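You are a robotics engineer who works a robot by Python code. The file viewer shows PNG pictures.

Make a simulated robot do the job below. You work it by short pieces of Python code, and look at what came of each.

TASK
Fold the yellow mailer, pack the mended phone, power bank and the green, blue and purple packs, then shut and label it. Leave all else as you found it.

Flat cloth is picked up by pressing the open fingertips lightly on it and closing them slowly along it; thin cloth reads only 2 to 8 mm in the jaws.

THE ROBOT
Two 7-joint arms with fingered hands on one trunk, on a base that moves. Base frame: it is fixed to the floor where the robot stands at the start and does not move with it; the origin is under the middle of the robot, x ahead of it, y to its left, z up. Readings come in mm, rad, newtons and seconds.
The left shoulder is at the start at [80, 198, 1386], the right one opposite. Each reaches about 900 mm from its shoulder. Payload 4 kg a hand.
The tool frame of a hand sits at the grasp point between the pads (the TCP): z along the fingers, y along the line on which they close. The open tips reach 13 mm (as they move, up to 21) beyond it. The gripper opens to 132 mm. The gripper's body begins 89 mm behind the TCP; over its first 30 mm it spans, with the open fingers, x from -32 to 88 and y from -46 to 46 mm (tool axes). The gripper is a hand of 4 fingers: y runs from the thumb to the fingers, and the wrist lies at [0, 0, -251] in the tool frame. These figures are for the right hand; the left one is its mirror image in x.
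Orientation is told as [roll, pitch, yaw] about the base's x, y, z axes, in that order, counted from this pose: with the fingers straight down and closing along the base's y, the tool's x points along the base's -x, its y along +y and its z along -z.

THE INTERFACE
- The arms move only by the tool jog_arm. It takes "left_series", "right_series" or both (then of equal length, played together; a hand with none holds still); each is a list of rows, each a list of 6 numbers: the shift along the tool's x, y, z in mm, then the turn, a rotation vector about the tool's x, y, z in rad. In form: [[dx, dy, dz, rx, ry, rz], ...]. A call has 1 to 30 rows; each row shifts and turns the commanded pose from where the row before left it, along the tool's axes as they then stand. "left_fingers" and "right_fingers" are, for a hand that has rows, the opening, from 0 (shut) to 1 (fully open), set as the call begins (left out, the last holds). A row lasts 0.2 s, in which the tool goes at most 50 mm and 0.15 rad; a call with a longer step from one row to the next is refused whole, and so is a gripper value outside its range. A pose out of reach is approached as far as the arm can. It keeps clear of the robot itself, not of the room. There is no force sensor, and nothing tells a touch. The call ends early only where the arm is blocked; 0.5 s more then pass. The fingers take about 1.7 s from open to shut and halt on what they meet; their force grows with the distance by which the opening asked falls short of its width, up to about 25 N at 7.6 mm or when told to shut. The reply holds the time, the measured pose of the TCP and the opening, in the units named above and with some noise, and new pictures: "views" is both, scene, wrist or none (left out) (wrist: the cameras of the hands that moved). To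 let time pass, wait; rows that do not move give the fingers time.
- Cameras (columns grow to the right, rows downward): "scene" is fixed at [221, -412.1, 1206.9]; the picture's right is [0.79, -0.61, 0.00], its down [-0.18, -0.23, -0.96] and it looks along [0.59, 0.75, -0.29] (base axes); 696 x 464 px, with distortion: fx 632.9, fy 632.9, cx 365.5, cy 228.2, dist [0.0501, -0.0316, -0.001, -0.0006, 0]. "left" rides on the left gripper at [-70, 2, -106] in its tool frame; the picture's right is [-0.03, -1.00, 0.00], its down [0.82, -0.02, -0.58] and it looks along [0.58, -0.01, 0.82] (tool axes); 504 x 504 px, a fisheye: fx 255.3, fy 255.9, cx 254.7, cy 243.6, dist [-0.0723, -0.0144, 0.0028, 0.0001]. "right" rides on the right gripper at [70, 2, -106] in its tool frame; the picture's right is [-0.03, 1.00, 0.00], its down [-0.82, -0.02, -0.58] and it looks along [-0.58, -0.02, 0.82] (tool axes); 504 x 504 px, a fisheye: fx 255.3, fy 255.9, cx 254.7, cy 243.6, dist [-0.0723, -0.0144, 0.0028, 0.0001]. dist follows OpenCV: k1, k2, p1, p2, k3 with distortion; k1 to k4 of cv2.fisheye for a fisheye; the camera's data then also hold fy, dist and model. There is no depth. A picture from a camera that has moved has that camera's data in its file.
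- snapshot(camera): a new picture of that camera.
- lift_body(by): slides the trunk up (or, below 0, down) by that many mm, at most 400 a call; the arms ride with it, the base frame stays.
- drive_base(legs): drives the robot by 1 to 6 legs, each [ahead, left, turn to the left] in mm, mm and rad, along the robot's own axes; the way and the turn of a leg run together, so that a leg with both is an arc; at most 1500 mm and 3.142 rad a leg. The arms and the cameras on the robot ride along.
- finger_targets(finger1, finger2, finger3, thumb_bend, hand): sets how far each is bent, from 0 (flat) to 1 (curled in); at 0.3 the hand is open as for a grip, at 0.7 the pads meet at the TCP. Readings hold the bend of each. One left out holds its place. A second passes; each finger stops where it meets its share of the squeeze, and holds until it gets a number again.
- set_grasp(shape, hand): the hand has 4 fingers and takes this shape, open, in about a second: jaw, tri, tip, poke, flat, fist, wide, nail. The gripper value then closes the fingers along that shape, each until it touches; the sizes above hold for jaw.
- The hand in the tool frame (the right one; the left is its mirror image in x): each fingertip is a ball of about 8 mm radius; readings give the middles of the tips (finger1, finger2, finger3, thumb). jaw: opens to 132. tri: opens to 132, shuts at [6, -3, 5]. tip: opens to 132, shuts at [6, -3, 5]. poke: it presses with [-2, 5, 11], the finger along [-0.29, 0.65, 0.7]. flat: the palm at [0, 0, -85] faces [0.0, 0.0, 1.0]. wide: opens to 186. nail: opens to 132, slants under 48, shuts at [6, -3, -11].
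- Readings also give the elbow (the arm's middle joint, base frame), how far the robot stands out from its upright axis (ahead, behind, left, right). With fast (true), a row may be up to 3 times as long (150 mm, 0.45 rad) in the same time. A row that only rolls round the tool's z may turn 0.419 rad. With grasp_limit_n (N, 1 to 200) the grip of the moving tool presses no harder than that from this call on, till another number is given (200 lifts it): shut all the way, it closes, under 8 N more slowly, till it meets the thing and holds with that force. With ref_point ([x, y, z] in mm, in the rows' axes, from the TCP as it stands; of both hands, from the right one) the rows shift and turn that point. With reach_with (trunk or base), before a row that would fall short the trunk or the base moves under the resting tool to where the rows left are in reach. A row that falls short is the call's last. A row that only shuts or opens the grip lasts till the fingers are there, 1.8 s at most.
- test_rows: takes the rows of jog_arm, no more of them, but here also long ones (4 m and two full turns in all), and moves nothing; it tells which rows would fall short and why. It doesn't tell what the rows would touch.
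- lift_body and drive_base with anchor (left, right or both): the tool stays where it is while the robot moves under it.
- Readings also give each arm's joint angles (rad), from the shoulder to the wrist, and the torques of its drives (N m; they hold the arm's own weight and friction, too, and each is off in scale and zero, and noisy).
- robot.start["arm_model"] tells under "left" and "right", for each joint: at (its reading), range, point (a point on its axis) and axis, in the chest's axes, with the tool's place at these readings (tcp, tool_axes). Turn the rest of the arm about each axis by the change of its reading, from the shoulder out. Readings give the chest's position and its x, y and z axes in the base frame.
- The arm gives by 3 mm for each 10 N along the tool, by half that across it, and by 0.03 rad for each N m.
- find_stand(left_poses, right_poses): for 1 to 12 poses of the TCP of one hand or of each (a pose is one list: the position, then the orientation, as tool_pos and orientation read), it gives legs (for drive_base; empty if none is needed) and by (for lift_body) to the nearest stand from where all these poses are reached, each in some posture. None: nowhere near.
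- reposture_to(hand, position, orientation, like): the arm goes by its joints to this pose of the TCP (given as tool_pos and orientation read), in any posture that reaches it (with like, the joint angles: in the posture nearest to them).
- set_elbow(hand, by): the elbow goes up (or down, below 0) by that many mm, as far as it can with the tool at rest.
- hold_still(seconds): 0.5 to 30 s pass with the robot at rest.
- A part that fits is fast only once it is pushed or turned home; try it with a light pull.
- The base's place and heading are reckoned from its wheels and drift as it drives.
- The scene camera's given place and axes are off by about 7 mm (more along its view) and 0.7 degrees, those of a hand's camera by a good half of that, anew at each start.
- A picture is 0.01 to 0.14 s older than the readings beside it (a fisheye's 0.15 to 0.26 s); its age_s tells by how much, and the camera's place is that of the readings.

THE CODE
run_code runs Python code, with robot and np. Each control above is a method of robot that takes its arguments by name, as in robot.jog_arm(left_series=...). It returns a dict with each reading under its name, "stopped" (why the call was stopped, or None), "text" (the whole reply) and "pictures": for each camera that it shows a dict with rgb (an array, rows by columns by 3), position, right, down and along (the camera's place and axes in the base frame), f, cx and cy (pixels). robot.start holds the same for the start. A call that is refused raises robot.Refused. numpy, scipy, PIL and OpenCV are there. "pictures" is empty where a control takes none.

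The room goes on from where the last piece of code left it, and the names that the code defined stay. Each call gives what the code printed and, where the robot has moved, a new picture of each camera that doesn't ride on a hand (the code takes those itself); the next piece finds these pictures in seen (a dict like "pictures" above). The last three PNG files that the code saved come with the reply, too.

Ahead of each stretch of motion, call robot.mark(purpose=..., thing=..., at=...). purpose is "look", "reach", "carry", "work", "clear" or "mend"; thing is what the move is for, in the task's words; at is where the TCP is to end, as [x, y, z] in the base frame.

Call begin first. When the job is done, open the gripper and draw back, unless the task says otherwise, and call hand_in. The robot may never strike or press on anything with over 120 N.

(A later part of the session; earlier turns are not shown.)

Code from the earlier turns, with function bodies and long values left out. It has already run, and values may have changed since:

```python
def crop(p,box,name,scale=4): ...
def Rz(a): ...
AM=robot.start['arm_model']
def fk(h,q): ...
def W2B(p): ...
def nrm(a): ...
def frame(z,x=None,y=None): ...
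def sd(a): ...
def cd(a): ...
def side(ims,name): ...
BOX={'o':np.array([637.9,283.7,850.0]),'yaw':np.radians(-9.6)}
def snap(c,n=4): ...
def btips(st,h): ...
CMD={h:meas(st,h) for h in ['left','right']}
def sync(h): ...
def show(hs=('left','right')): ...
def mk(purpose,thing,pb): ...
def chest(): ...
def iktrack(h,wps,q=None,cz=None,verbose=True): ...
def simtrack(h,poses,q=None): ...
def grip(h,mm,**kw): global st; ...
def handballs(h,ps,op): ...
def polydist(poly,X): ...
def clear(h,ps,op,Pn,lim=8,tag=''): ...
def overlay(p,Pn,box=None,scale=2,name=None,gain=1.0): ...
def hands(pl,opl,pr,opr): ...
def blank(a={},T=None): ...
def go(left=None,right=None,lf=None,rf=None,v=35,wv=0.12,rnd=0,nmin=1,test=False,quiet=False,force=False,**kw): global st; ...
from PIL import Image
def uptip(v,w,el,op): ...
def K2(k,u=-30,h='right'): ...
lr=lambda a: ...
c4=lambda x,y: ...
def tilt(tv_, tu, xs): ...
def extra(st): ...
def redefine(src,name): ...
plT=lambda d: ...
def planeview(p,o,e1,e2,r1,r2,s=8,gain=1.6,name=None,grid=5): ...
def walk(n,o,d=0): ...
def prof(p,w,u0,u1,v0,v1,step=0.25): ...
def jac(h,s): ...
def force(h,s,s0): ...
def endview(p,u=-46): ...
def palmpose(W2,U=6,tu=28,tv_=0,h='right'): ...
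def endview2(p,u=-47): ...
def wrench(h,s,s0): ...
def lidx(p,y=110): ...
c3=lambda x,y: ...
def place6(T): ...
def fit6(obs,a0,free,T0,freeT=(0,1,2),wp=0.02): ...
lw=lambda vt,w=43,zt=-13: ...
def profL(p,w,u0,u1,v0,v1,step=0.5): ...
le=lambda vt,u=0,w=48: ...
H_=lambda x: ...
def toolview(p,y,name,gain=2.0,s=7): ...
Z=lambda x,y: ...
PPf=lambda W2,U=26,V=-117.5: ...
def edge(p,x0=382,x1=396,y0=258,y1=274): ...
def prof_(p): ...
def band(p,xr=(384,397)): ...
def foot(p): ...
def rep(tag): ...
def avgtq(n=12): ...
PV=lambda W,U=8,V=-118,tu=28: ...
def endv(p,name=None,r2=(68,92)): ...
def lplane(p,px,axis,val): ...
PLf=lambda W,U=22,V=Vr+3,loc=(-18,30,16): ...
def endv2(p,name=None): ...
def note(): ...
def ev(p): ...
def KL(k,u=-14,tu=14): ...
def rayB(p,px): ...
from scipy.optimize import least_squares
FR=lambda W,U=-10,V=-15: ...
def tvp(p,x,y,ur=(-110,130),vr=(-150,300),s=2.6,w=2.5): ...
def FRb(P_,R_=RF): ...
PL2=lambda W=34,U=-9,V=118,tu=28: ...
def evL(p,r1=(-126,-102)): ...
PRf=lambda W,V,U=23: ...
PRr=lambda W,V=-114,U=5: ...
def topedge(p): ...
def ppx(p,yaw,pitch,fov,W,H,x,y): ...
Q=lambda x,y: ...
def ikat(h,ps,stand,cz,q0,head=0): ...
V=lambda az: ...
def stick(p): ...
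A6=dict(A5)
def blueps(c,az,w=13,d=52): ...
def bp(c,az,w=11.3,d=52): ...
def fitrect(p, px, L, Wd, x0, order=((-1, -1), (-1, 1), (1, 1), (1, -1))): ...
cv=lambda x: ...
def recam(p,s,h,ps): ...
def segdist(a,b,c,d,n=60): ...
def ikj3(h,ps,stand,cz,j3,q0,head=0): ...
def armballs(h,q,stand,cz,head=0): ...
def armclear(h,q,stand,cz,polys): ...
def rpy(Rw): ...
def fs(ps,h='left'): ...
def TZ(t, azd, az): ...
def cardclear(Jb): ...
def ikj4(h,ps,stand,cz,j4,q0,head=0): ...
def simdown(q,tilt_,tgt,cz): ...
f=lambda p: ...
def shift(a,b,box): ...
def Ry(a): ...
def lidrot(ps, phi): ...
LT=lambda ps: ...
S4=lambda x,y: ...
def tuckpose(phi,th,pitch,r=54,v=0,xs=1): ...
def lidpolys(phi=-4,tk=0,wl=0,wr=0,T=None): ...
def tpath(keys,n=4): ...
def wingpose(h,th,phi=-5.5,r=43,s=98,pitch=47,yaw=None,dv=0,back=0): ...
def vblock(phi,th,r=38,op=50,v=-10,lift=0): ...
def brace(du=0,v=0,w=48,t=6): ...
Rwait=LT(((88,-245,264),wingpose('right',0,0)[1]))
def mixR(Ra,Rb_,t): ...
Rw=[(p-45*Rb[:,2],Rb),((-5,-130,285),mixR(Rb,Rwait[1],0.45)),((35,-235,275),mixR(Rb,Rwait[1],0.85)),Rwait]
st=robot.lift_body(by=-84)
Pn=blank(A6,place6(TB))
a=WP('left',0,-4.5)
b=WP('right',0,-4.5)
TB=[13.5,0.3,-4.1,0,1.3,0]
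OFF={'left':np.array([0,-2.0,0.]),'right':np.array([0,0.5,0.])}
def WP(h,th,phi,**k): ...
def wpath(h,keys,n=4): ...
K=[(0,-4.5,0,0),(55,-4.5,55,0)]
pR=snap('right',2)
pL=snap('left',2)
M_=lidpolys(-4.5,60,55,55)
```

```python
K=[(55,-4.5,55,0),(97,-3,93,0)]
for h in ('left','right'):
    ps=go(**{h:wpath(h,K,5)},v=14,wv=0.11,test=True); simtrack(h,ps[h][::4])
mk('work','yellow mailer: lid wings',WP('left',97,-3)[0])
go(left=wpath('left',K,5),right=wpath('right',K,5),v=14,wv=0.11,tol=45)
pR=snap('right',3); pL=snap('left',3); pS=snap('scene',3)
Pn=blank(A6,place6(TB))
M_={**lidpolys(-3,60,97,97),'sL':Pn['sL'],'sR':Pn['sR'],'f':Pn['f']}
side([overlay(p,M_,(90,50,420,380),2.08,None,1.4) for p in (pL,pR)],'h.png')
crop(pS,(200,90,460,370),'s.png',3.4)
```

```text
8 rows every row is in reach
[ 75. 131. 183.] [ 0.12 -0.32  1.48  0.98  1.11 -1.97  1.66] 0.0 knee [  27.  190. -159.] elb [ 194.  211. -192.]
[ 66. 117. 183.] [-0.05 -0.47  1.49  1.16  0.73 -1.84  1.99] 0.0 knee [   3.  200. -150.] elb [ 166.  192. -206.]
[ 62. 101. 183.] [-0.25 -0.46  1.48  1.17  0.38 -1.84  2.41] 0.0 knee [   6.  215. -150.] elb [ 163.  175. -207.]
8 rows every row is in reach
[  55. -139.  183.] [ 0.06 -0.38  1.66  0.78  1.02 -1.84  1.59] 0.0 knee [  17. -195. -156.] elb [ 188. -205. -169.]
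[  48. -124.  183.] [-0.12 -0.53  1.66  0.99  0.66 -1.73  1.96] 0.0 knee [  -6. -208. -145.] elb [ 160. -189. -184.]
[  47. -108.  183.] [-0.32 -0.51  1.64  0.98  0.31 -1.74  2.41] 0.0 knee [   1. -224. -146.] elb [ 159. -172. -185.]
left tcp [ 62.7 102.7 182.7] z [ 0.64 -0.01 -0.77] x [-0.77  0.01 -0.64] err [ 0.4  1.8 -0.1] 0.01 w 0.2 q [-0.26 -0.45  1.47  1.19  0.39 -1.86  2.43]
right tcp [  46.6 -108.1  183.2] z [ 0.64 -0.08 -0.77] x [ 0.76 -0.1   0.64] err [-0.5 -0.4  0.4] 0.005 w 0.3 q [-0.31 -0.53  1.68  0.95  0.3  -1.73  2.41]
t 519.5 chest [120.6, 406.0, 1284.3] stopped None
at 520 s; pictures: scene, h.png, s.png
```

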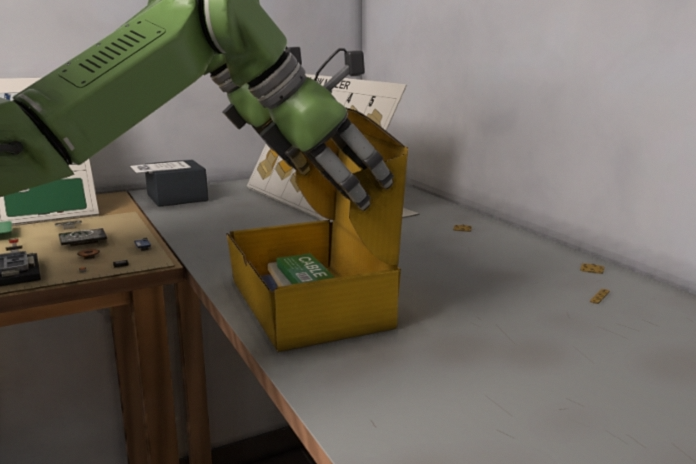

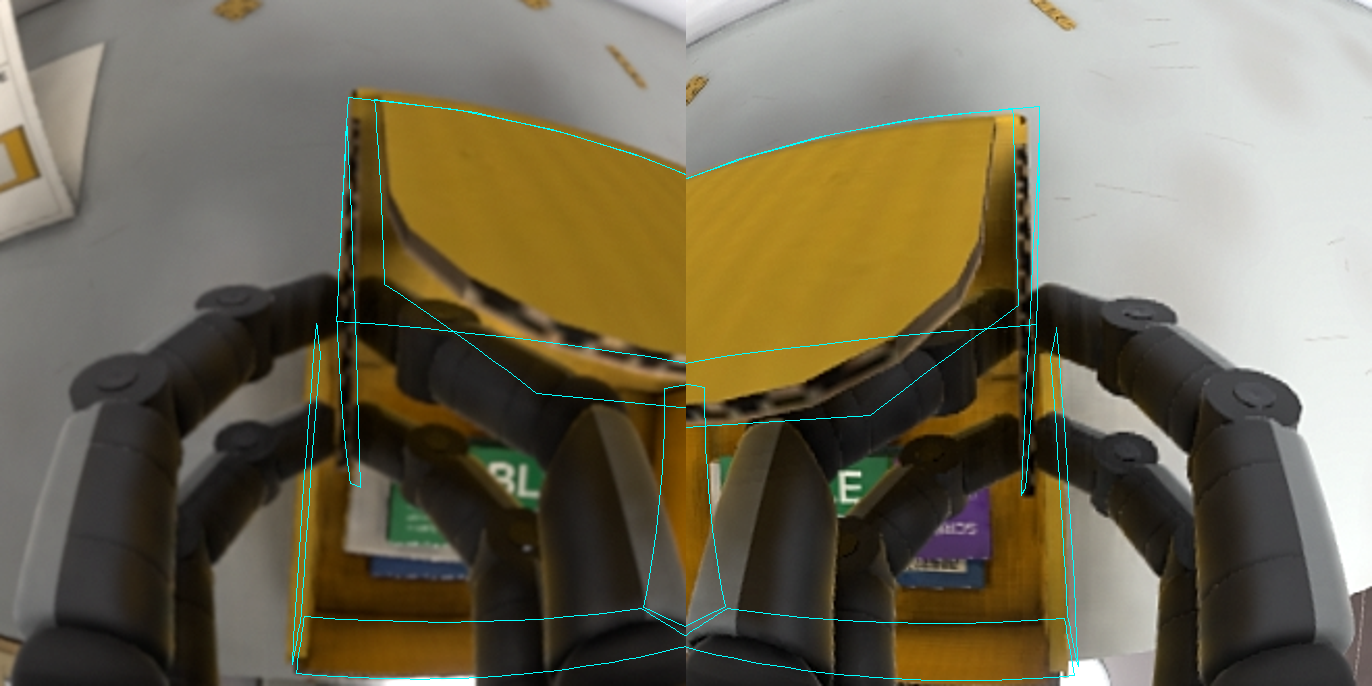

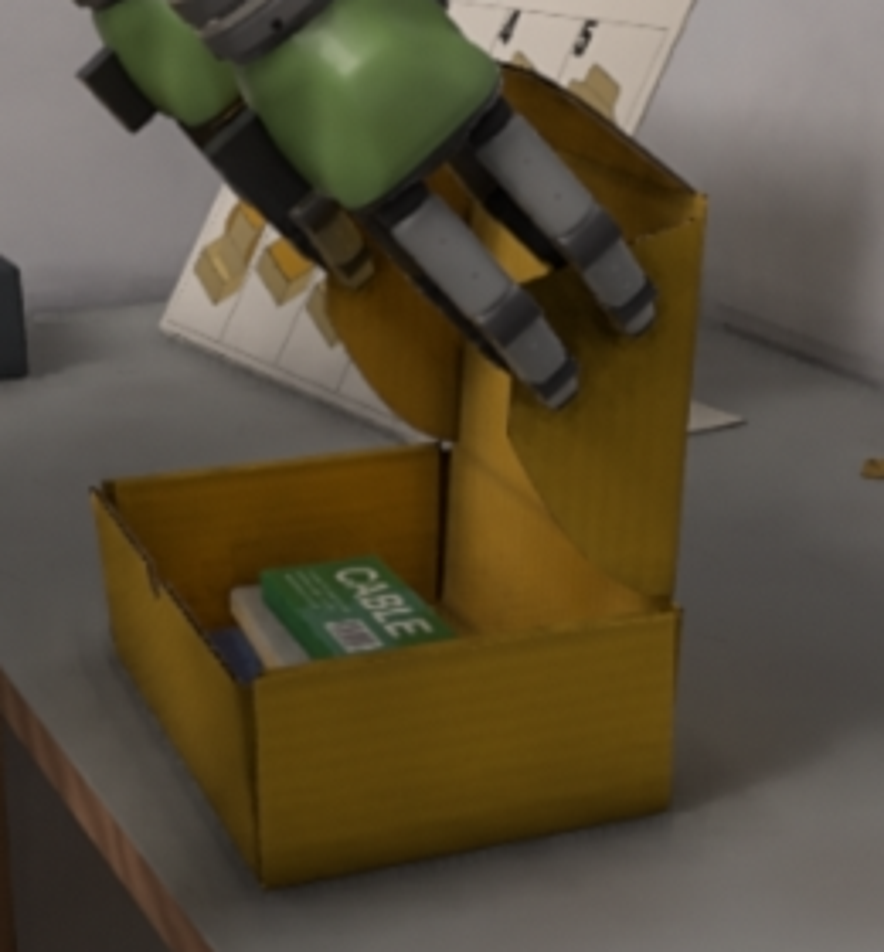

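```python
TB=[9,0.8,-4.1,0,1.3,0]; Pn=blank(A6,place6(TB)); WALLS={k:Pn[k] for k in ('f','b','iL','iR','sL','sR')}
def cmdB(h): return (W2B(CMD[h][0]),Rz(-BOX['yaw'])@CMD[h][1])
def hingerot(ps,deg,hu=80,hw=80.5,T=None):
    T=TB if T is None else T; Rz_=Rz(np.radians(T[2])); c=Rz_@[hu,0,hw]+[T[0],T[1],0]; Rm=Rz_@Ry(-deg)@Rz_.T
    return (c+Rm@(ps[0]-c),Rm@ps[1])
G={h:cmdB(h) for h in ('left','right')}
G['left']=(G['left'][0]+[0,-1.5,-1],G['left'][1]); G['right']=(G['right'][0]+[0,1.5,-1],G['right'][1])
arc=lambda h,a,b,n=6:[hingerot(G[h],x) for x in np.linspace(a,b,n+1)[1:]]
for h in ('left','right'):
    ps=go(**{h:arc(h,0,47,10)},v=14,wv=0.1,test=True); simtrack(h,ps[h][::3]+[ps[h][-1]])
mk('work','yellow mailer: lid',hingerot(G['left'],24)[0])
go(left=arc('left',0,24),right=arc('right',0,24),v=12,wv=0.08,tol=45)
pR=snap('right',3); pL=snap('left',3); pS=snap('scene',3)
side([Image.fromarray(np.clip(p['rgb']*1.5,0,255).astype(np.uint8)).crop((120,80,390,350)).resize((690,690),Image.BICUBIC) for p in (pL,pR)],'h.png')
crop(pS,(200,90,460,370),'s.png',3.4)
```

```text
10 rows every row is in reach
[ 62. 101. 183.] [-0.26 -0.45  1.46  1.19  0.38 -1.85  2.42] 0.0 knee [   9.  215. -151.] elb [ 165.  174. -209.]
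[ 40. 101. 171.] [-0.32 -0.68  1.3   1.51  0.12 -1.5   2.35] 0.0 knee [ -21.  230. -131.] elb [ 100.  190. -246.]
[ 18. 103. 153.] [-0.39 -0.82  1.05  1.72 -0.28 -1.01  2.42] 0.0 knee [ -35.  244. -114.] elb [  33.  216. -270.]
[  1. 104. 129.] [-0.45 -0.74  0.67  1.8  -0.94 -0.65  2.87] 0.0 knee [ -23.  246. -123.] elb [  -2.  236. -294.]
[ -1. 104. 125.] [-0.46 -0.71  0.59  1.81 -1.09 -0.62  3.  ] 0.0 knee [ -19.  245. -128.] elb [  -4.  238. -299.]
10 rows every row is in reach
[  47. -108.  183.] [-0.31 -0.52  1.66  0.97  0.3  -1.73  2.41] 0.0 knee [  -1. -224. -146.] elb [ 159. -173. -183.]
[  25. -105.  171.] [-0.38 -0.79  1.51  1.32  0.05 -1.4   2.37] 0.0 knee [ -32. -242. -119.] elb [  97. -191. -220.]
[   3. -103.  153.] [-0.45 -0.92  1.25  1.55 -0.37 -0.97  2.49] 0.0 knee [ -42. -257. -101.] elb [  38. -218. -248.]
[ -14. -102.  129.] [-0.52 -0.81  0.85  1.66 -1.02 -0.67  2.97] 0.0 knee [ -28. -259. -115.] elb [   9. -238. -282.]
[ -16. -102.  124.] [-0.52 -0.65  0.55  1.81 -1.07 -0.67  3.  ] 0.0 knee [ -10. -249. -133.] elb [   7. -240. -304.]
left tcp [ 21.8 103.8 160. ] z [ 0.89 -0.02 -0.45] x [-0.45 -0.02 -0.89] err [-2.3  1.6  0.7] 0.014 w 0.2 q [-0.37 -0.82  1.18  1.67 -0.13 -1.18  2.38]
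right tcp [   7.4 -103.4  161.2] z [ 0.89 -0.11 -0.45] x [ 0.44 -0.08  0.89] err [-1.6  0.   2.1] 0.012 w 0.3 q [-0.43 -0.92  1.38  1.49 -0.21 -1.12  2.43]
t 521.2 chest [117.3, 406.1, 1280.5] stopped None
at 521 s; pictures: scene, h.png, s.png
```

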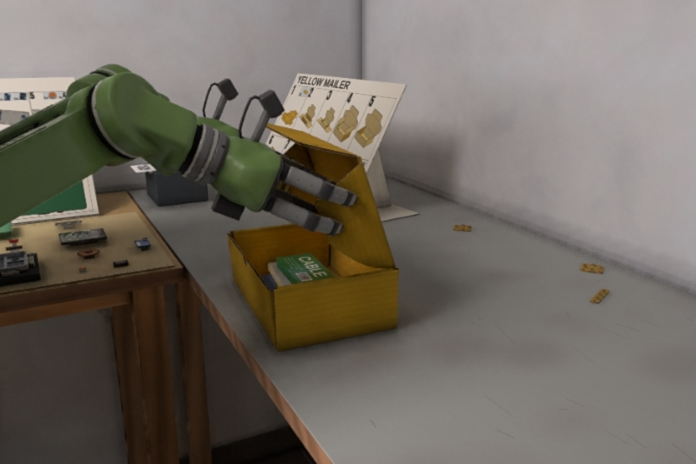

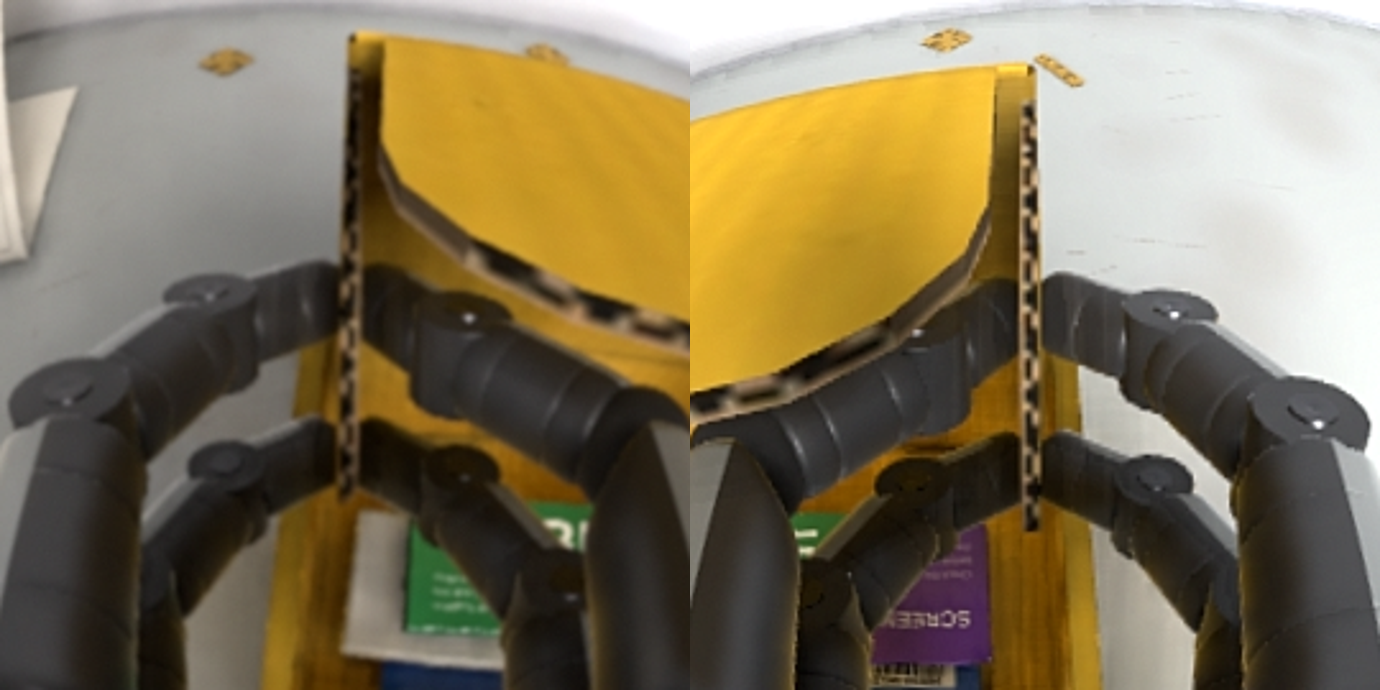

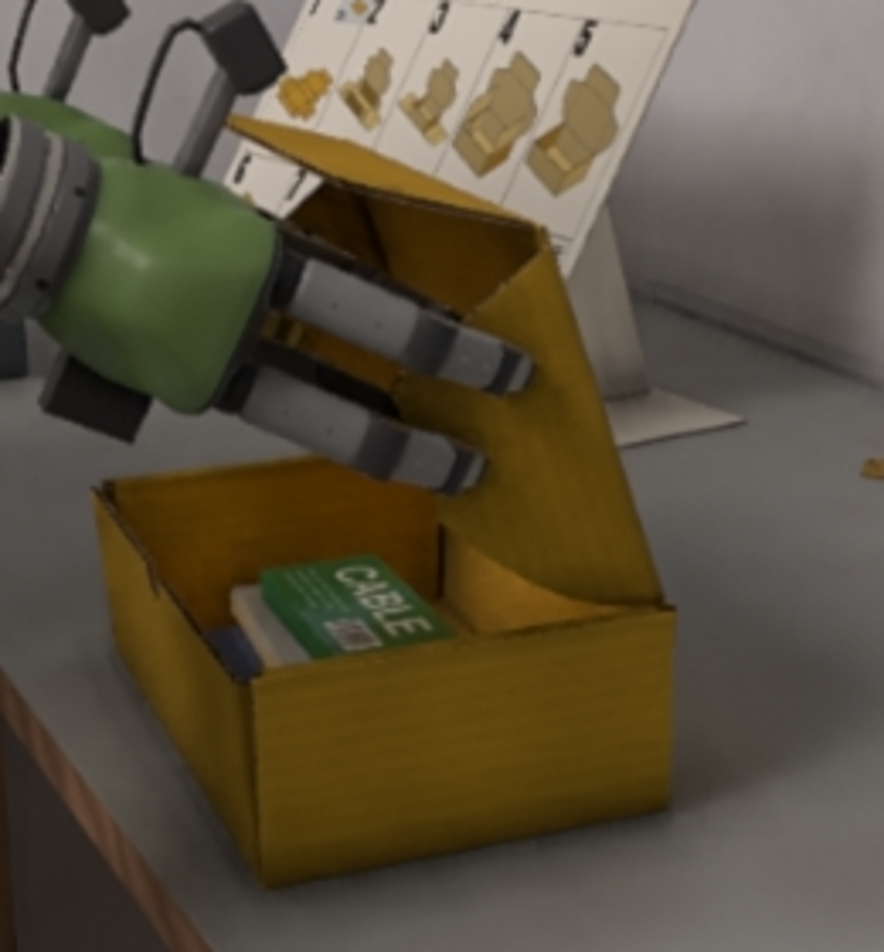

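```python
mk('work','yellow mailer: lid',hingerot(G['left'],46)[0])
go(left=arc('left',24,46),right=arc('right',24,46),v=12,wv=0.07,tol=45)
pR=snap('right',3); pL=snap('left',3); pS=snap('scene',4)
side([Image.fromarray(np.clip(p['rgb']*1.5,0,255).astype(np.uint8)).crop((120,80,390,350)).resize((690,690),Image.BICUBIC) for p in (pL,pR)],'h.png')
crop(pS,(200,90,460,370),'s.png',3.4)
print(btips(st,'left').round(1)); print(btips(st,'right').round(1))
```

```text
left tcp [ -3.  104.6 126.3] z [ 1.   -0.03 -0.08] x [-0.08 -0.04 -1.  ] err [-2.9  0.7 -0.2] 0.013 w 0.2 q [-0.46 -0.8   0.75  1.76 -1.02 -0.64  2.94]
right tcp [ -16.1 -102.1  129.1] z [ 0.99 -0.11 -0.08] x [ 0.07 -0.05  1.  ] err [-1.  -0.4  2.9] 0.012 w 0.3 q [-0.52 -0.82  0.85  1.67 -1.04 -0.68  2.99]
t 523.1 chest [118.1, 407.1, 1276.7] stopped None
[[  4.1 113.2 143.8]
 [ -0.7 110.9 107.1]
 [  0.1  99.2 108.1]
 [  1.9 101.2 143.9]]
[[ -10.  -110.8  146.2]
 [ -14.  -108.4  110.4]
 [ -13.   -96.9  110.8]
 [  -9.6  -98.6  147. ]]
at 523 s; pictures: scene, h.png, s.png
```

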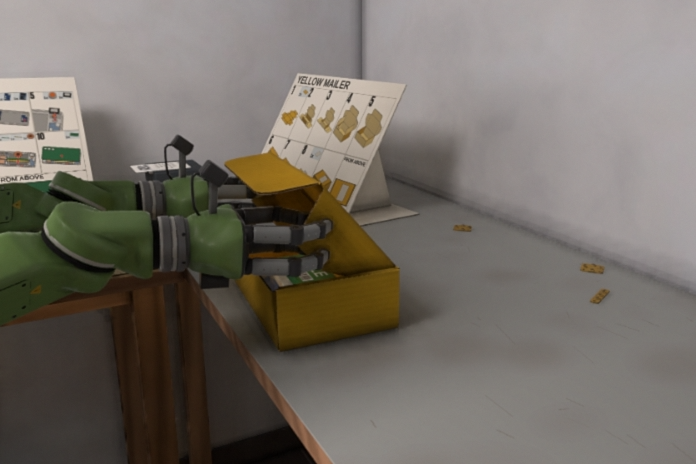

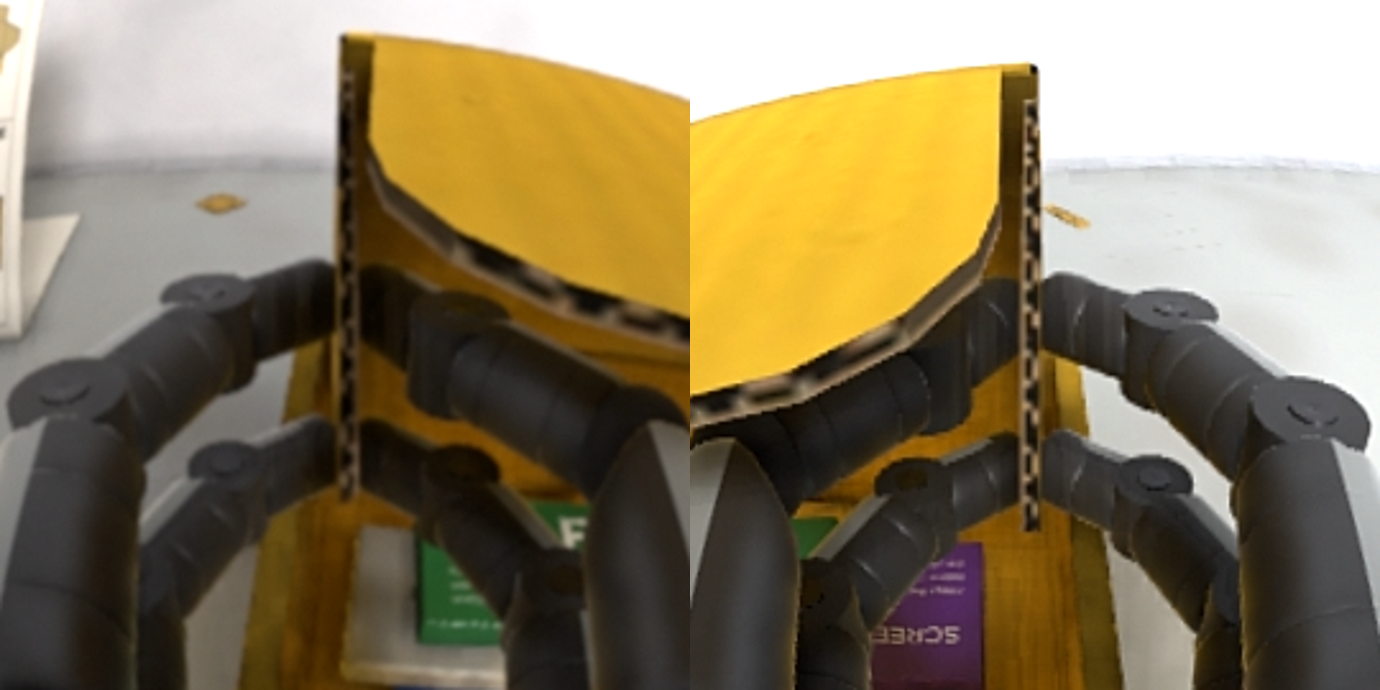

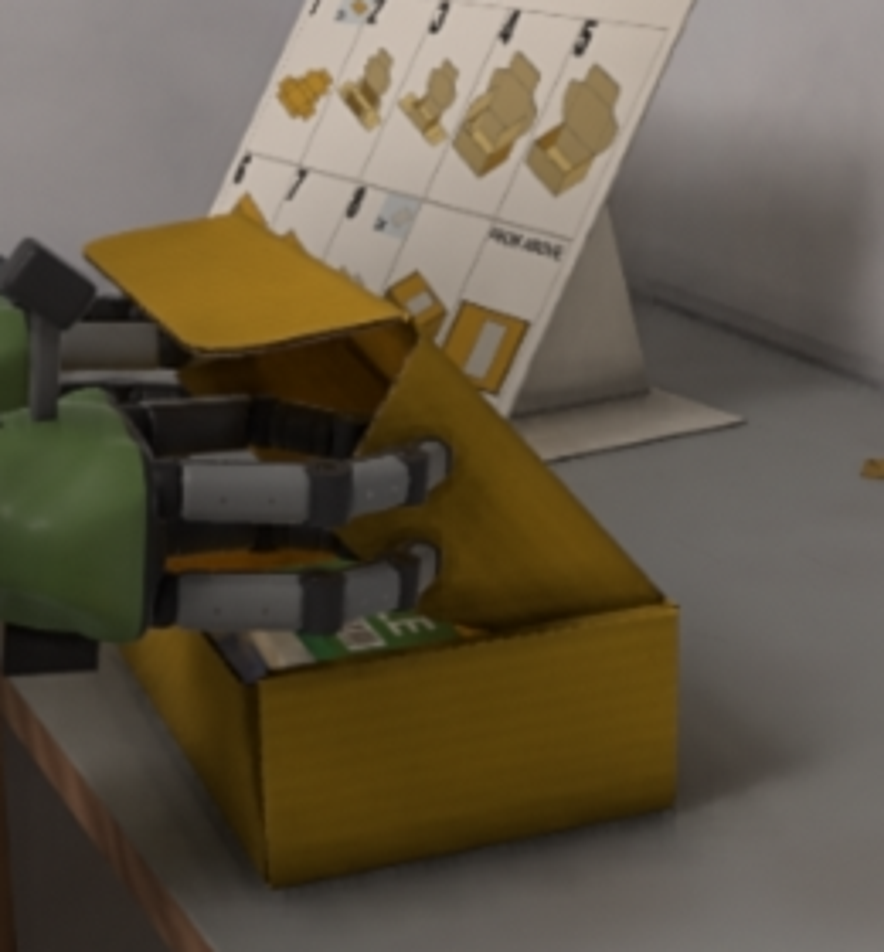

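```python
pS_40=pS
HU,HW,LL=80.,80.,149.
def vb(phi,th,r=40,op=50,v=-12,pmin=8,lift=0,up=0):
    p,Rb=vblock(phi,th,r,op,v,lift); pitch=np.degrees(np.arctan2(Rb[0,2],-Rb[2,2]))
    if pitch<pmin:
        A=p+5*Rb[:,2]-(op/2+8)*Rb[:,1]; Rb=frame((sd(pmin),0,-cd(pmin)),x=(0,1,0)); p=A-5*Rb[:,2]+(op/2+8)*Rb[:,1]
    return LT((p+[0,0,up],Rb))
overlay(pS,lidpolys(40,60,95,95,T=[7,-2,-4.6]),(200,110,440,370),3.6,'s.png',1.3)
P1={**WALLS,**lidpolys(40,60,90,90)}
p,Rb=cmdB('right'); tg=vb(40,60,46,up=22)
Rw=[(p-42*Rb[:,2]+[0,0,3],Rb),((-85,-150,165),mixR(Rb,tg[1],0.2)),((-80,-150,235),mixR(Rb,tg[1],0.6)),((-45,-60,240),mixR(Rb,tg[1],0.92)),tg]
ps=go(right=Rw,v=32,wv=0.14,rnd=15,test=True)
for b in ps['right'][1:]: clear('right',cv(b),40,P1,lim=12); print('      ',hands(cmdB('left'),2,cv(b),45))
simtrack('right',ps['right'][::3]+[ps['right'][-1]])
print(tg[0].round(),tg[1][:,2].round(2))
```

```text
18 rows right hand would fall short: row 15, 16 (row 15: joint 3, 6 at its end (1 is at the shoulder); short by 18.0 mm and 0.122 rad; the last pose is in reach with the trunk moved by 50.0 mm; with reach_with the robot looks for a place from which the rows are in reach)
 right [ -30. -100.  128.] wR:tip+y-x:11
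       hands R:wrist L:wrist 64
 right [ -58. -103.  135.] 
       hands R:wrist L:wrist 79
 right [ -69. -120.  146.] tuck:mid-y+x:7
       hands R:wrist L:wrist 118
 right [ -78. -137.  157.] tuck:dist-y+x:7
       hands R:prox-y+x L:palm 140
 right [ -84. -149.  168.] 
       hands R:prox-y+x L:palm 156
 right [ -84. -150.  179.] 
       hands R:prox-y+x L:palm 161
 right [ -83. -150.  191.] 
       hands R:prox-y+x L:palm 166
 right [ -82. -150.  202.] 
       hands R:mid-y+x L:palm 172
 right [ -82. -150.  214.] 
       hands R:tip-y+x L:palm 175
 right [ -81. -150.  225.] 
       hands R:tip-y+x L:palm 178
 right [ -78. -146.  234.] 
       hands R:tip-y+x L:palm 177
 right [ -72. -128.  236.] 
       hands R:tip-y+x L:palm 163
 right [ -64. -110.  237.] 
       hands R:tip-y+x L:palm 148
 right [-57. -92. 238.] 
       hands R:tip-y+x L:palm 134
 right [-50. -73. 239.] 
       hands R:tip-y+x L:palm 121
 right [-40. -50. 237.] 
       hands R:tip-y+x L:palm 103
 right [-28. -22. 230.] 
       hands R:tip-y+x L:prox-y-x 81
 right [-22.  -9. 227.] 
       hands R:tip-y+x L:prox-y-x 69
[ -15. -102.  126.] [-0.51 -0.8   0.82  1.67 -1.07 -0.66  3.  ] 0.0 knee [ -26. -257. -117.] elb [   9. -238. -284.]
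[ -69. -120.  146.] [-0.42 -1.15  1.    1.84 -0.77 -0.52  2.54] 0.0 knee [ -62. -261.  -68.] elb [ -53. -257. -240.]
[ -84. -150.  179.] [ 0.02 -1.13  1.03  2.1   0.59 -1.02  1.24] 0.0 knee [ -73. -195.  -72.] elb [ -54. -195. -243.]
[ -82. -150.  214.] [ 0.1  -1.12  1.5   1.86  0.88 -1.7   1.23] 0.0 knee [ -72. -184.  -73.] elb [  23. -193. -216.]
[ -72. -128.  236.] [-0.04 -0.72  1.66  1.52  1.16 -2.41  1.52] 0.0 knee [ -32. -203. -126.] elb [ 124. -197. -197.]
[-50. -73. 239.] [-0.28 -0.31  1.66  1.07  1.35 -2.86  1.76] 7.8 knee [  29. -213. -160.] elb [ 194. -165. -162.]
[-22.  -9. 227.] [-0.46  0.11  1.66  0.42  1.23 -2.86  1.71] 0.9 knee [  95. -191. -167.] elb [ 236. -121.  -99.]
[-22.  -9. 227.] [-0.46  0.11  1.66  0.42  1.23 -2.86  1.71] 0.9 knee [  95. -191. -167.] elb [ 236. -121.  -99.]
[-22.  -9. 227.] [ 0.14 -0.01 -0.99]
at 523 s; pictures: scene, s.png
```

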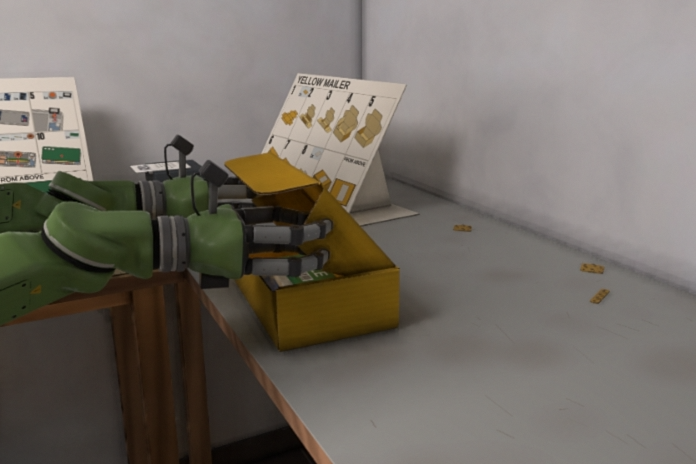

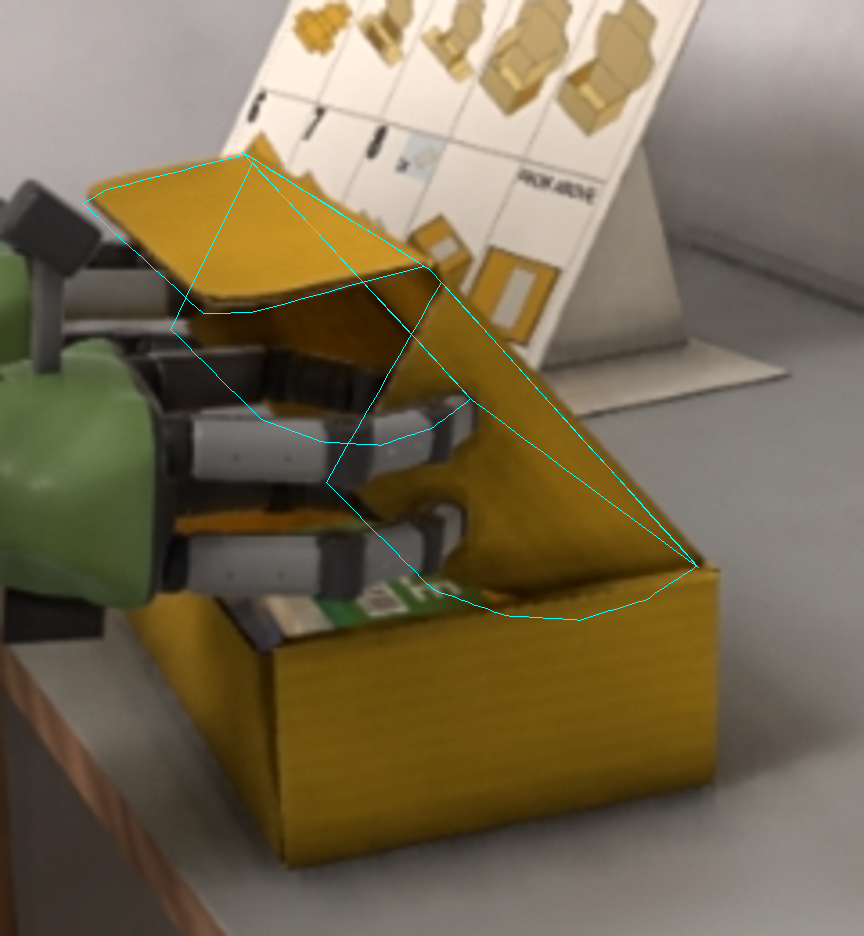

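```python
from scipy.interpolate import CubicSpline
def fkB(h,q,cz=None):
    ch,hd=chest()
    if cz: ch=ch.copy(); ch[2]=cz
    p,R,J=fk(h,q); Rc=Rz(hd); return (W2B(Rc@p+ch),Rz(-BOX['yaw'])@Rc@R)
_hb={}
def hballs(h,ps,op):
    if (h,op) not in _hb:
        X,r,nm=handballs(h,(np.zeros(3),np.eye(3)),op); m=1 if h=='right' else -1
        X=np.vstack([X,[[-42*m,0,-120],[-42*m,0,-145]]]); r=np.r_[r,14,14]; _hb[(h,op)]=(X,r)
    X,r=_hb[(h,op)]; return X@ps[1].T+ps[0],r
def jplan(h,q0,q1,polys,op,other=None,nv=3,N=22,margin=12,init=None,extra=None,cz=None,maxit=25):
    lo,hi=np.array(AM[h]['range']).T; tk=np.linspace(0,1,nv+2); ts=np.linspace(0,1,N)
    x0=(np.array([q0+(q1-q0)*t for t in tk[1:-1]]) if init is None else np.array(init)).ravel()
    Q=lambda x:CubicSpline(tk,np.vstack([q0,x.reshape(nv,7),q1]),bc_type='natural')(ts)
    def f(x):
        qs=Q(x); P=[fkB(h,q,cz) for q in qs]; res=[]
        Xs=[hballs(h,p,op) for p in P]; X=np.vstack([a for a,b in Xs]); r=Xs[0][1]; n=len(r)
        mg=margin*np.minimum(1,np.minimum(ts,1-ts)*10+0.3)
        for k,poly in polys.items():
            d=(polydist(poly,X).reshape(N,n)-r-1.2).min(1); res.append(4*np.maximum(0,mg-d))
        d=np.where(X[:,0]>-130,X[:,2],99).reshape(N,n)-r; res.append(4*np.maximum(0,mg-d.min(1)))
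        if other is not None:
            D=np.linalg.norm(X[:,None]-other[0][None],axis=2)-other[1][None]; res.append(3*np.maximum(0,25-(D.min(1).reshape(N,n)-r).min(1)))
        pp=np.array([p[0] for p in P]); res.append(0.5*np.diff(pp,axis=0).ravel()); res.append(1.0*np.diff(pp,2,axis=0).ravel())
        res.append(45*np.diff(qs,axis=0).ravel())
        res.append(400*np.maximum(0,qs-(hi-0.04)).ravel()); res.append(400*np.maximum(0,lo+0.05-qs).ravel())
        res.append(300*np.maximum(0,np.maximum(-0.62-2.5*np.maximum(0,0.1-qs[:,0]),-1.06)-qs[:,1]))
        if extra: res.append(extra(qs,P))
        return np.concatenate(res)
    s=least_squares(f,x0,diff_step=None,max_nfev=maxit,x_scale=0.3); qs=Q(s.x); return qs,[fkB(h,q,cz) for q in qs],s.x.reshape(nv,7)
import time
p,Rb=cmdB('right'); K1=(p-46*Rb[:,2]+[0,-2,2],Rb); K5=vb(40,57,46,up=20,pmin=24)
qr=np.array(st['right_joint angles']); q0=iktrack('right',[K1],qr); q1=iktrack('right',[K5],np.array([-0.5,-0.2,1.5,0.8,0.7,-2.4,1.3]))
ZX=lambda z,x:frame(nrm(np.array(z,float)),x=x)
init=[]; q=q0
for k in [((-65,-168,150),ZX((0.88,-0.42,-0.22),(0,0.2,1))),((-45,-190,225),ZX((0.66,-0.55,-0.51),(0.3,0.7,0.5))),((-25,-100,245),ZX((0.5,-0.3,-0.81),(0.2,1,0.1)))]:
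    q=iktrack('right',[k],q); init.append(q)
P1={**{k:WALLS[k] for k in ('f','sR')},**{k:v for k,v in lidpolys(40,57,90,90).items() if k!='wL'}}
t=time.time(); qs,PP,via=jplan('right',q0,q1,P1,36,hballs('left',cmdB('left'),2),init=init); print(time.time()-t)
for q,p_ in list(zip(qs,PP))[::2]+[(qs[-1],PP[-1])]: clear('right',p_,36,P1,lim=14,tag=str(q))
```

```text
right [-61. -99. 131.] [-0.63 -0.71  0.44  2.03 -1.01 -0.81  3.  ] 0.0 0.0 elbow [-572. -230.  127.] wrist [-310.  -72.  149.]
right [-26.  -9. 236.] [-0.54 -0.2   1.66  0.88  0.82 -2.57  1.44] 0.0 0.0 elbow [-348. -109.  279.] wrist [-128.   -1.  465.]
right [ -65 -168  150] [-0.61 -0.69  0.61  2.02 -0.73 -1.33  2.77] 0.0 0.0 elbow [-543. -211.  127.] wrist [-286.  -62.  205.]
right [ -45 -190  225] [-0.51 -0.47  1.06  1.78 -0.19 -2.07  1.79] 0.0 0.0 elbow [-427. -149.  158.] wrist [-211.  -52.  353.]
right [ -25 -100  245] [-0.51 -0.27  1.49  1.21  0.53 -2.62  1.48] 0.0 0.0 elbow [-357. -118.  241.] wrist [-151.  -24.  449.]
19.187708139419556
[-0.63 -0.71  0.44  2.03 -1.01 -0.81  3.  ] right [-61. -99. 131.] 
[-0.66 -0.75  0.49  2.05 -0.93 -0.99  2.91] right [ -72. -119.  137.] wR:tip-y-x:12
[-0.67 -0.76  0.57  2.06 -0.83 -1.19  2.77] right [ -79. -141.  144.] 
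[-0.65 -0.74  0.69  2.03 -0.67 -1.44  2.53] right [ -78. -164.  156.] 
[-0.61 -0.66  0.85  1.96 -0.46 -1.73  2.22] right [ -73. -181.  174.] 
[-0.56 -0.56  1.02  1.84 -0.22 -2.04  1.91] right [ -65. -182.  195.] tuck:prox-y+x:12
[-0.53 -0.46  1.19  1.66  0.03 -2.3   1.69] right [ -55. -165.  213.] 
[-0.53 -0.37  1.34  1.46  0.27 -2.5   1.57] right [ -43. -138.  228.] tuck:tip-y+x:11
[-0.53 -0.3   1.46  1.27  0.48 -2.62  1.51] right [ -33. -104.  237.] 
[-0.53 -0.25  1.55  1.1   0.64 -2.64  1.47] right [-26. -68. 239.] 
[-0.54 -0.22  1.62  0.95  0.76 -2.6   1.45] right [-25. -29. 237.] 
[-0.54 -0.2   1.66  0.88  0.82 -2.57  1.44] right [-26.  -9. 236.]
at 523 s; pictures: none, as the robot has not moved
```

```python
Rw=[K1]+PP[1:]
go(right=Rw,v=30,wv=0.13,test=True)
mk('reach','yellow mailer: tuck flap',K5[0])
grip('right',34)
go(right=Rw,v=30,wv=0.13)
pR=snap('right',3); pL=snap('left',3); pS=snap('scene',4)
M_={**lidpolys(40,57,90,90),'f':Pn['f'],'sR':Pn['sR'],'sL':Pn['sL']}
side([Image.fromarray(np.clip(pL['rgb']*1.5,0,255).astype(np.uint8)).crop((120,80,390,350)).resize((690,690),Image.BICUBIC),overlay(pR,M_,None,1.37,None,1.2)],'h.png')
crop(pS,(200,90,460,370),'s.png',3.4)
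```

```text
23 rows every row is in reach
right width 35.1 None
right tcp [-26.   -6.4 238.4] z [ 0.4  -0.03 -0.92] x [ 0.08  1.   -0.  ] err [0.2 2.3 2.7] 0.007 w 35.0 q [-0.55 -0.2   1.68  0.85  0.82 -2.58  1.46]
t 530.4 chest [118.3, 406.6, 1277.1] stopped None
at 530 s; pictures: scene, h.png, s.png
```

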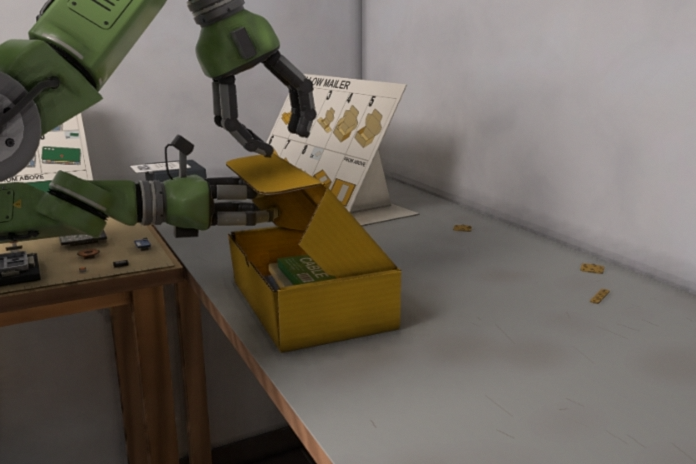

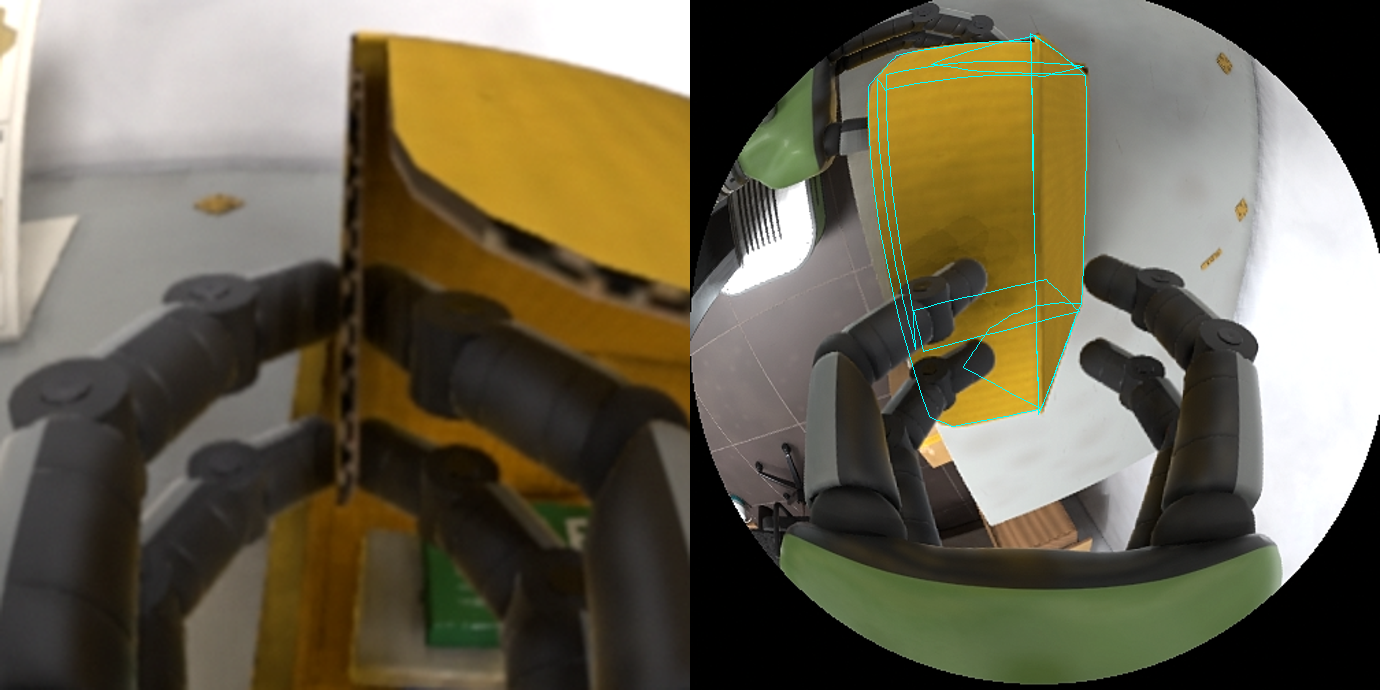

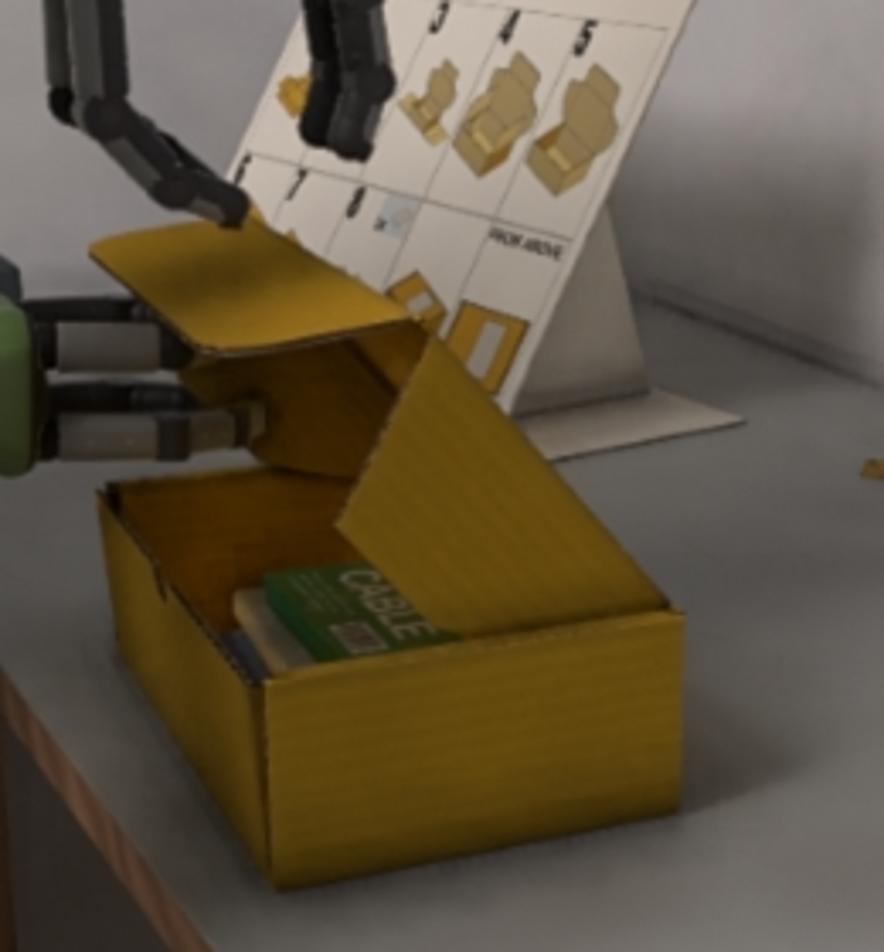

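```python
sync('right')
TB=[10.5,0,-4.1,0,1.3,0]; Pn=blank(A6,place6(TB)); WALLS={k:Pn[k] for k in ('f','b','iL','iR','sL','sR')}
mk('work','yellow mailer: tuck flap',vb(40,68,46,pmin=22)[0])
go(right=[vb(40,57,46,up=6,pmin=23),vb(40,69,46,pmin=22)],rf=50,v=10,tol=45)
pS=snap('scene',3); crop(pS,(200,90,460,370),'s.png',3.4)
def brace(du=0,v=19,w=50,t=6):
    z=nrm(np.array([-sd(t),-0.707,-0.707])); return LT((np.array([107.5+du,v,w]),frame(z,x=(-1,0,0))))
p,Rb=cmdB('left'); KL1=(p-48*Rb[:,2]+[0,2,2],Rb); KL5=brace(du=16,v=35,w=62)
ql=np.array(st['left_joint angles']); q0=iktrack('left',[KL1],ql); q1=iktrack('left',[KL5],np.array([0,0.9,0.3,0.2,1.3,-1.8,1.9]))
init=[]; q=q0
for k in [((-45,195,135),ZX((0.96,0.2,-0.2),(0,0,-1))),((70,215,140),ZX((0.8,-0.1,-0.6),(-0.6,0,-0.8))),((135,140,120),ZX((0.25,-0.6,-0.75),(-1,0,-0.3)))]:
    q=iktrack('left',[k],q); init.append(q)
CARD2=np.array([(211,290,0),(160,705,0),(303,721,266),(354,300,266)],float)
P2={**{k:WALLS[k] for k in ('f','sL','b')},**{k:v for k,v in lidpolys(40,68,90,90).items() if k!='wR'},'card':CARD2}
t=time.time(); qs,PL_,via=jplan('left',q0,q1,P2,36,hballs('right',cmdB('right'),50),init=init,margin=14); print(time.time()-t)
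for q,p_ in list(zip(qs,PL_))[::2]+[(qs[-1],PL_[-1])]: clear('left',p_,36,P2,lim=16,tag=str(q))
```

```text
right tcp [-23.2 -11.2 203.6] z [ 0.38 -0.03 -0.92] x [ 0.07  1.   -0.  ] err [ 0.7 -1.6 -1.3] 0.011 w 50.6 q [-0.52 -0.19  1.52  1.    0.85 -2.6   1.45]
t 531.9 chest [119.5, 407.3, 1273.1] stopped None
left [-48. 108. 132.] [-0.58 -0.77  0.48  2.04 -1.02 -0.78  3.  ] 0.0 0.0 elbow [-540.  306.  132.] wrist [-299.  117.  150.]
left [136.  26.  62.] [ 0.04  1.07  0.21  0.12  1.39 -1.91  2.04] 0.0 0.0 elbow [-119.  212.  328.] wrist [175. 201. 239.]
left [-45 195 135] [-0.4  -0.85  0.59  2.09 -0.76 -0.97  2.82] 0.0 0.0 elbow [-555.  287.  141.] wrist [-286.  145.  185.]
left [ 70 215 140] [ 0.13 -0.41  0.88  1.74  0.6  -1.54  1.95] 0.0 0.0 elbow [-396.  227.  136.] wrist [-130.  240.  290.]
left [135 140 120] [ 0.21  0.31  0.81  0.85  1.42 -2.12  2.27] 0.0 0.0 elbow [-221.  253.  223.] wrist [ 72. 292. 310.]
20.456827402114868
[-0.58 -0.77  0.48  2.04 -1.02 -0.78  3.  ] left [-48. 108. 132.] tuck:mid-y-x:10
[-0.54 -0.84  0.51  2.08 -0.9  -0.82  2.91] left [-55. 130. 129.] tuck:mid-y-x:13
[-0.47 -0.86  0.57  2.1  -0.72 -0.89  2.78] left [-54. 154. 124.] wL:tip-y-x:14
[-0.35 -0.81  0.65  2.07 -0.43 -1.03  2.58] left [-35. 179. 116.] 
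[-0.17 -0.67  0.74  1.98 -0.02 -1.24  2.33] left [  3. 191. 111.] wL:prox-y+x:14
[-0.01 -0.47  0.83  1.79  0.42 -1.5   2.13] left [ 51. 186. 114.] wL:prox-y+x:16
[ 0.1  -0.21  0.88  1.51  0.81 -1.75  2.1 ] left [ 93. 170. 111.] lid:prox-y+x:14 wL:prox-y+x:14
[ 0.15  0.07  0.86  1.16  1.11 -1.96  2.17] left [123. 147. 103.] sL:tip-y+x:13 b:tip-y+x:14 lid:tip-y+x:14 wL:tip-y+x:14
[ 0.15  0.36  0.76  0.81  1.31 -2.08  2.23] left [141. 120.  94.] 
[ 0.12  0.65  0.57  0.51  1.39 -2.06  2.19] left [150.  85.  83.] 
[ 0.07  0.93  0.33  0.24  1.4  -1.97  2.1 ] left [146.  46.  68.] 
[ 0.04  1.07  0.21  0.12  1.39 -1.91  2.04] left [136.  26.  62.] lid:tip-y+x:16
at 532 s; pictures: scene, s.png
```

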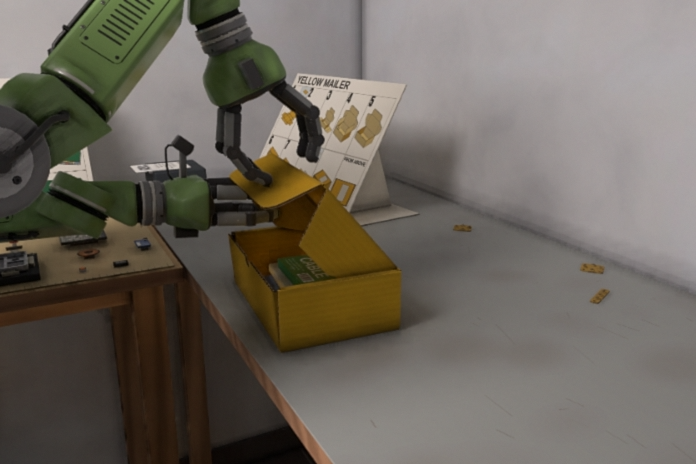

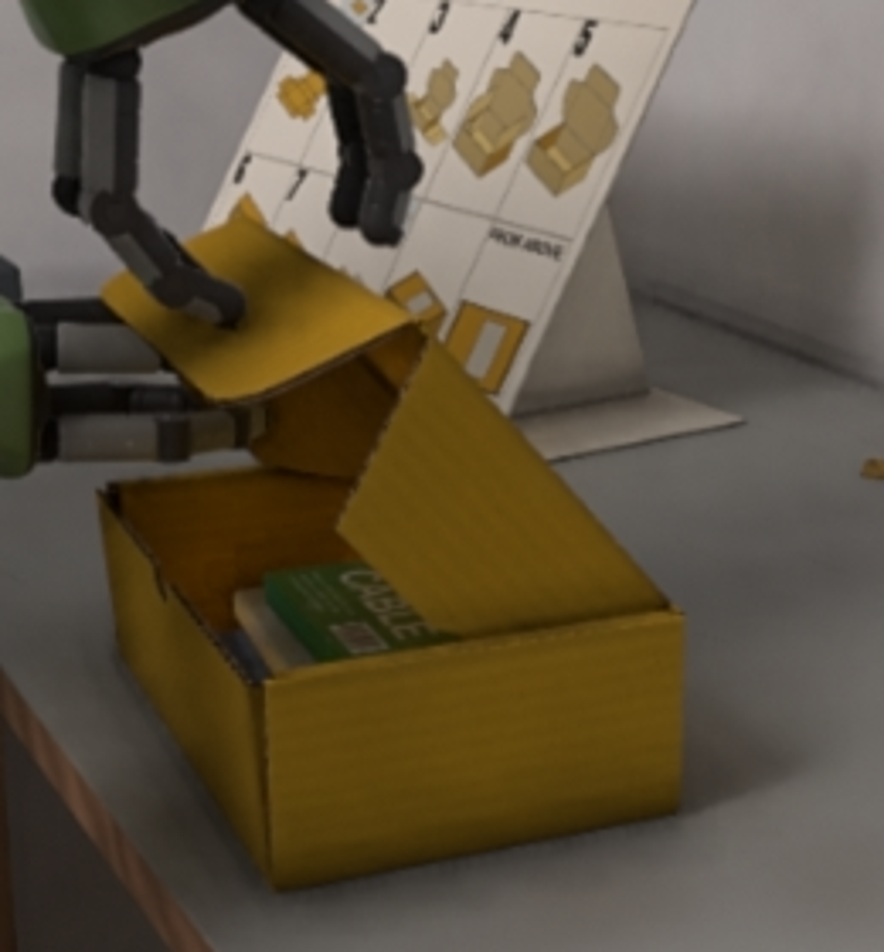

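```python
KL1=(KL1[0]-[0,0,3],KL1[1])
Lw=[KL1]+PL_[1:]
go(left=Lw,v=32,wv=0.13,test=True)
mk('reach','yellow mailer: brace the back wall',KL5[0])
grip('left',34)
go(left=Lw,v=32,wv=0.13)
pR=snap('right',3); pL=snap('left',3); pS=snap('scene',4)
M_={**lidpolys(42,70,90,90),'b':Pn['b'],'sR':Pn['sR'],'sL':Pn['sL']}
side([overlay(pL,M_,None,1.37,None,1.5),overlay(pR,M_,None,1.37,None,1.2)],'h.png')
crop(pS,(200,110,500,370),'s.png',3.4)
print(btips(st,'left').round(1))
```

```text
19 rows every row is in reach
left width 34.4 None
left tcp [136.3  25.2  62.2] z [-0.16 -0.7  -0.7 ] x [-0.99  0.14  0.08] err [ 0.1 -0.9  0.2] 0.005 w 34.4 q [ 0.04  1.05  0.22  0.12  1.4  -1.92  2.04]
t 538.7 chest [120.8, 405.7, 1277.5] stopped None
[[155.1  37.1  39.5]
 [119.4  41.9  42. ]
 [116.4   6.7  78.5]
 [151.8   1.5  75.4]]
at 539 s; pictures: scene, h.png, s.png
```

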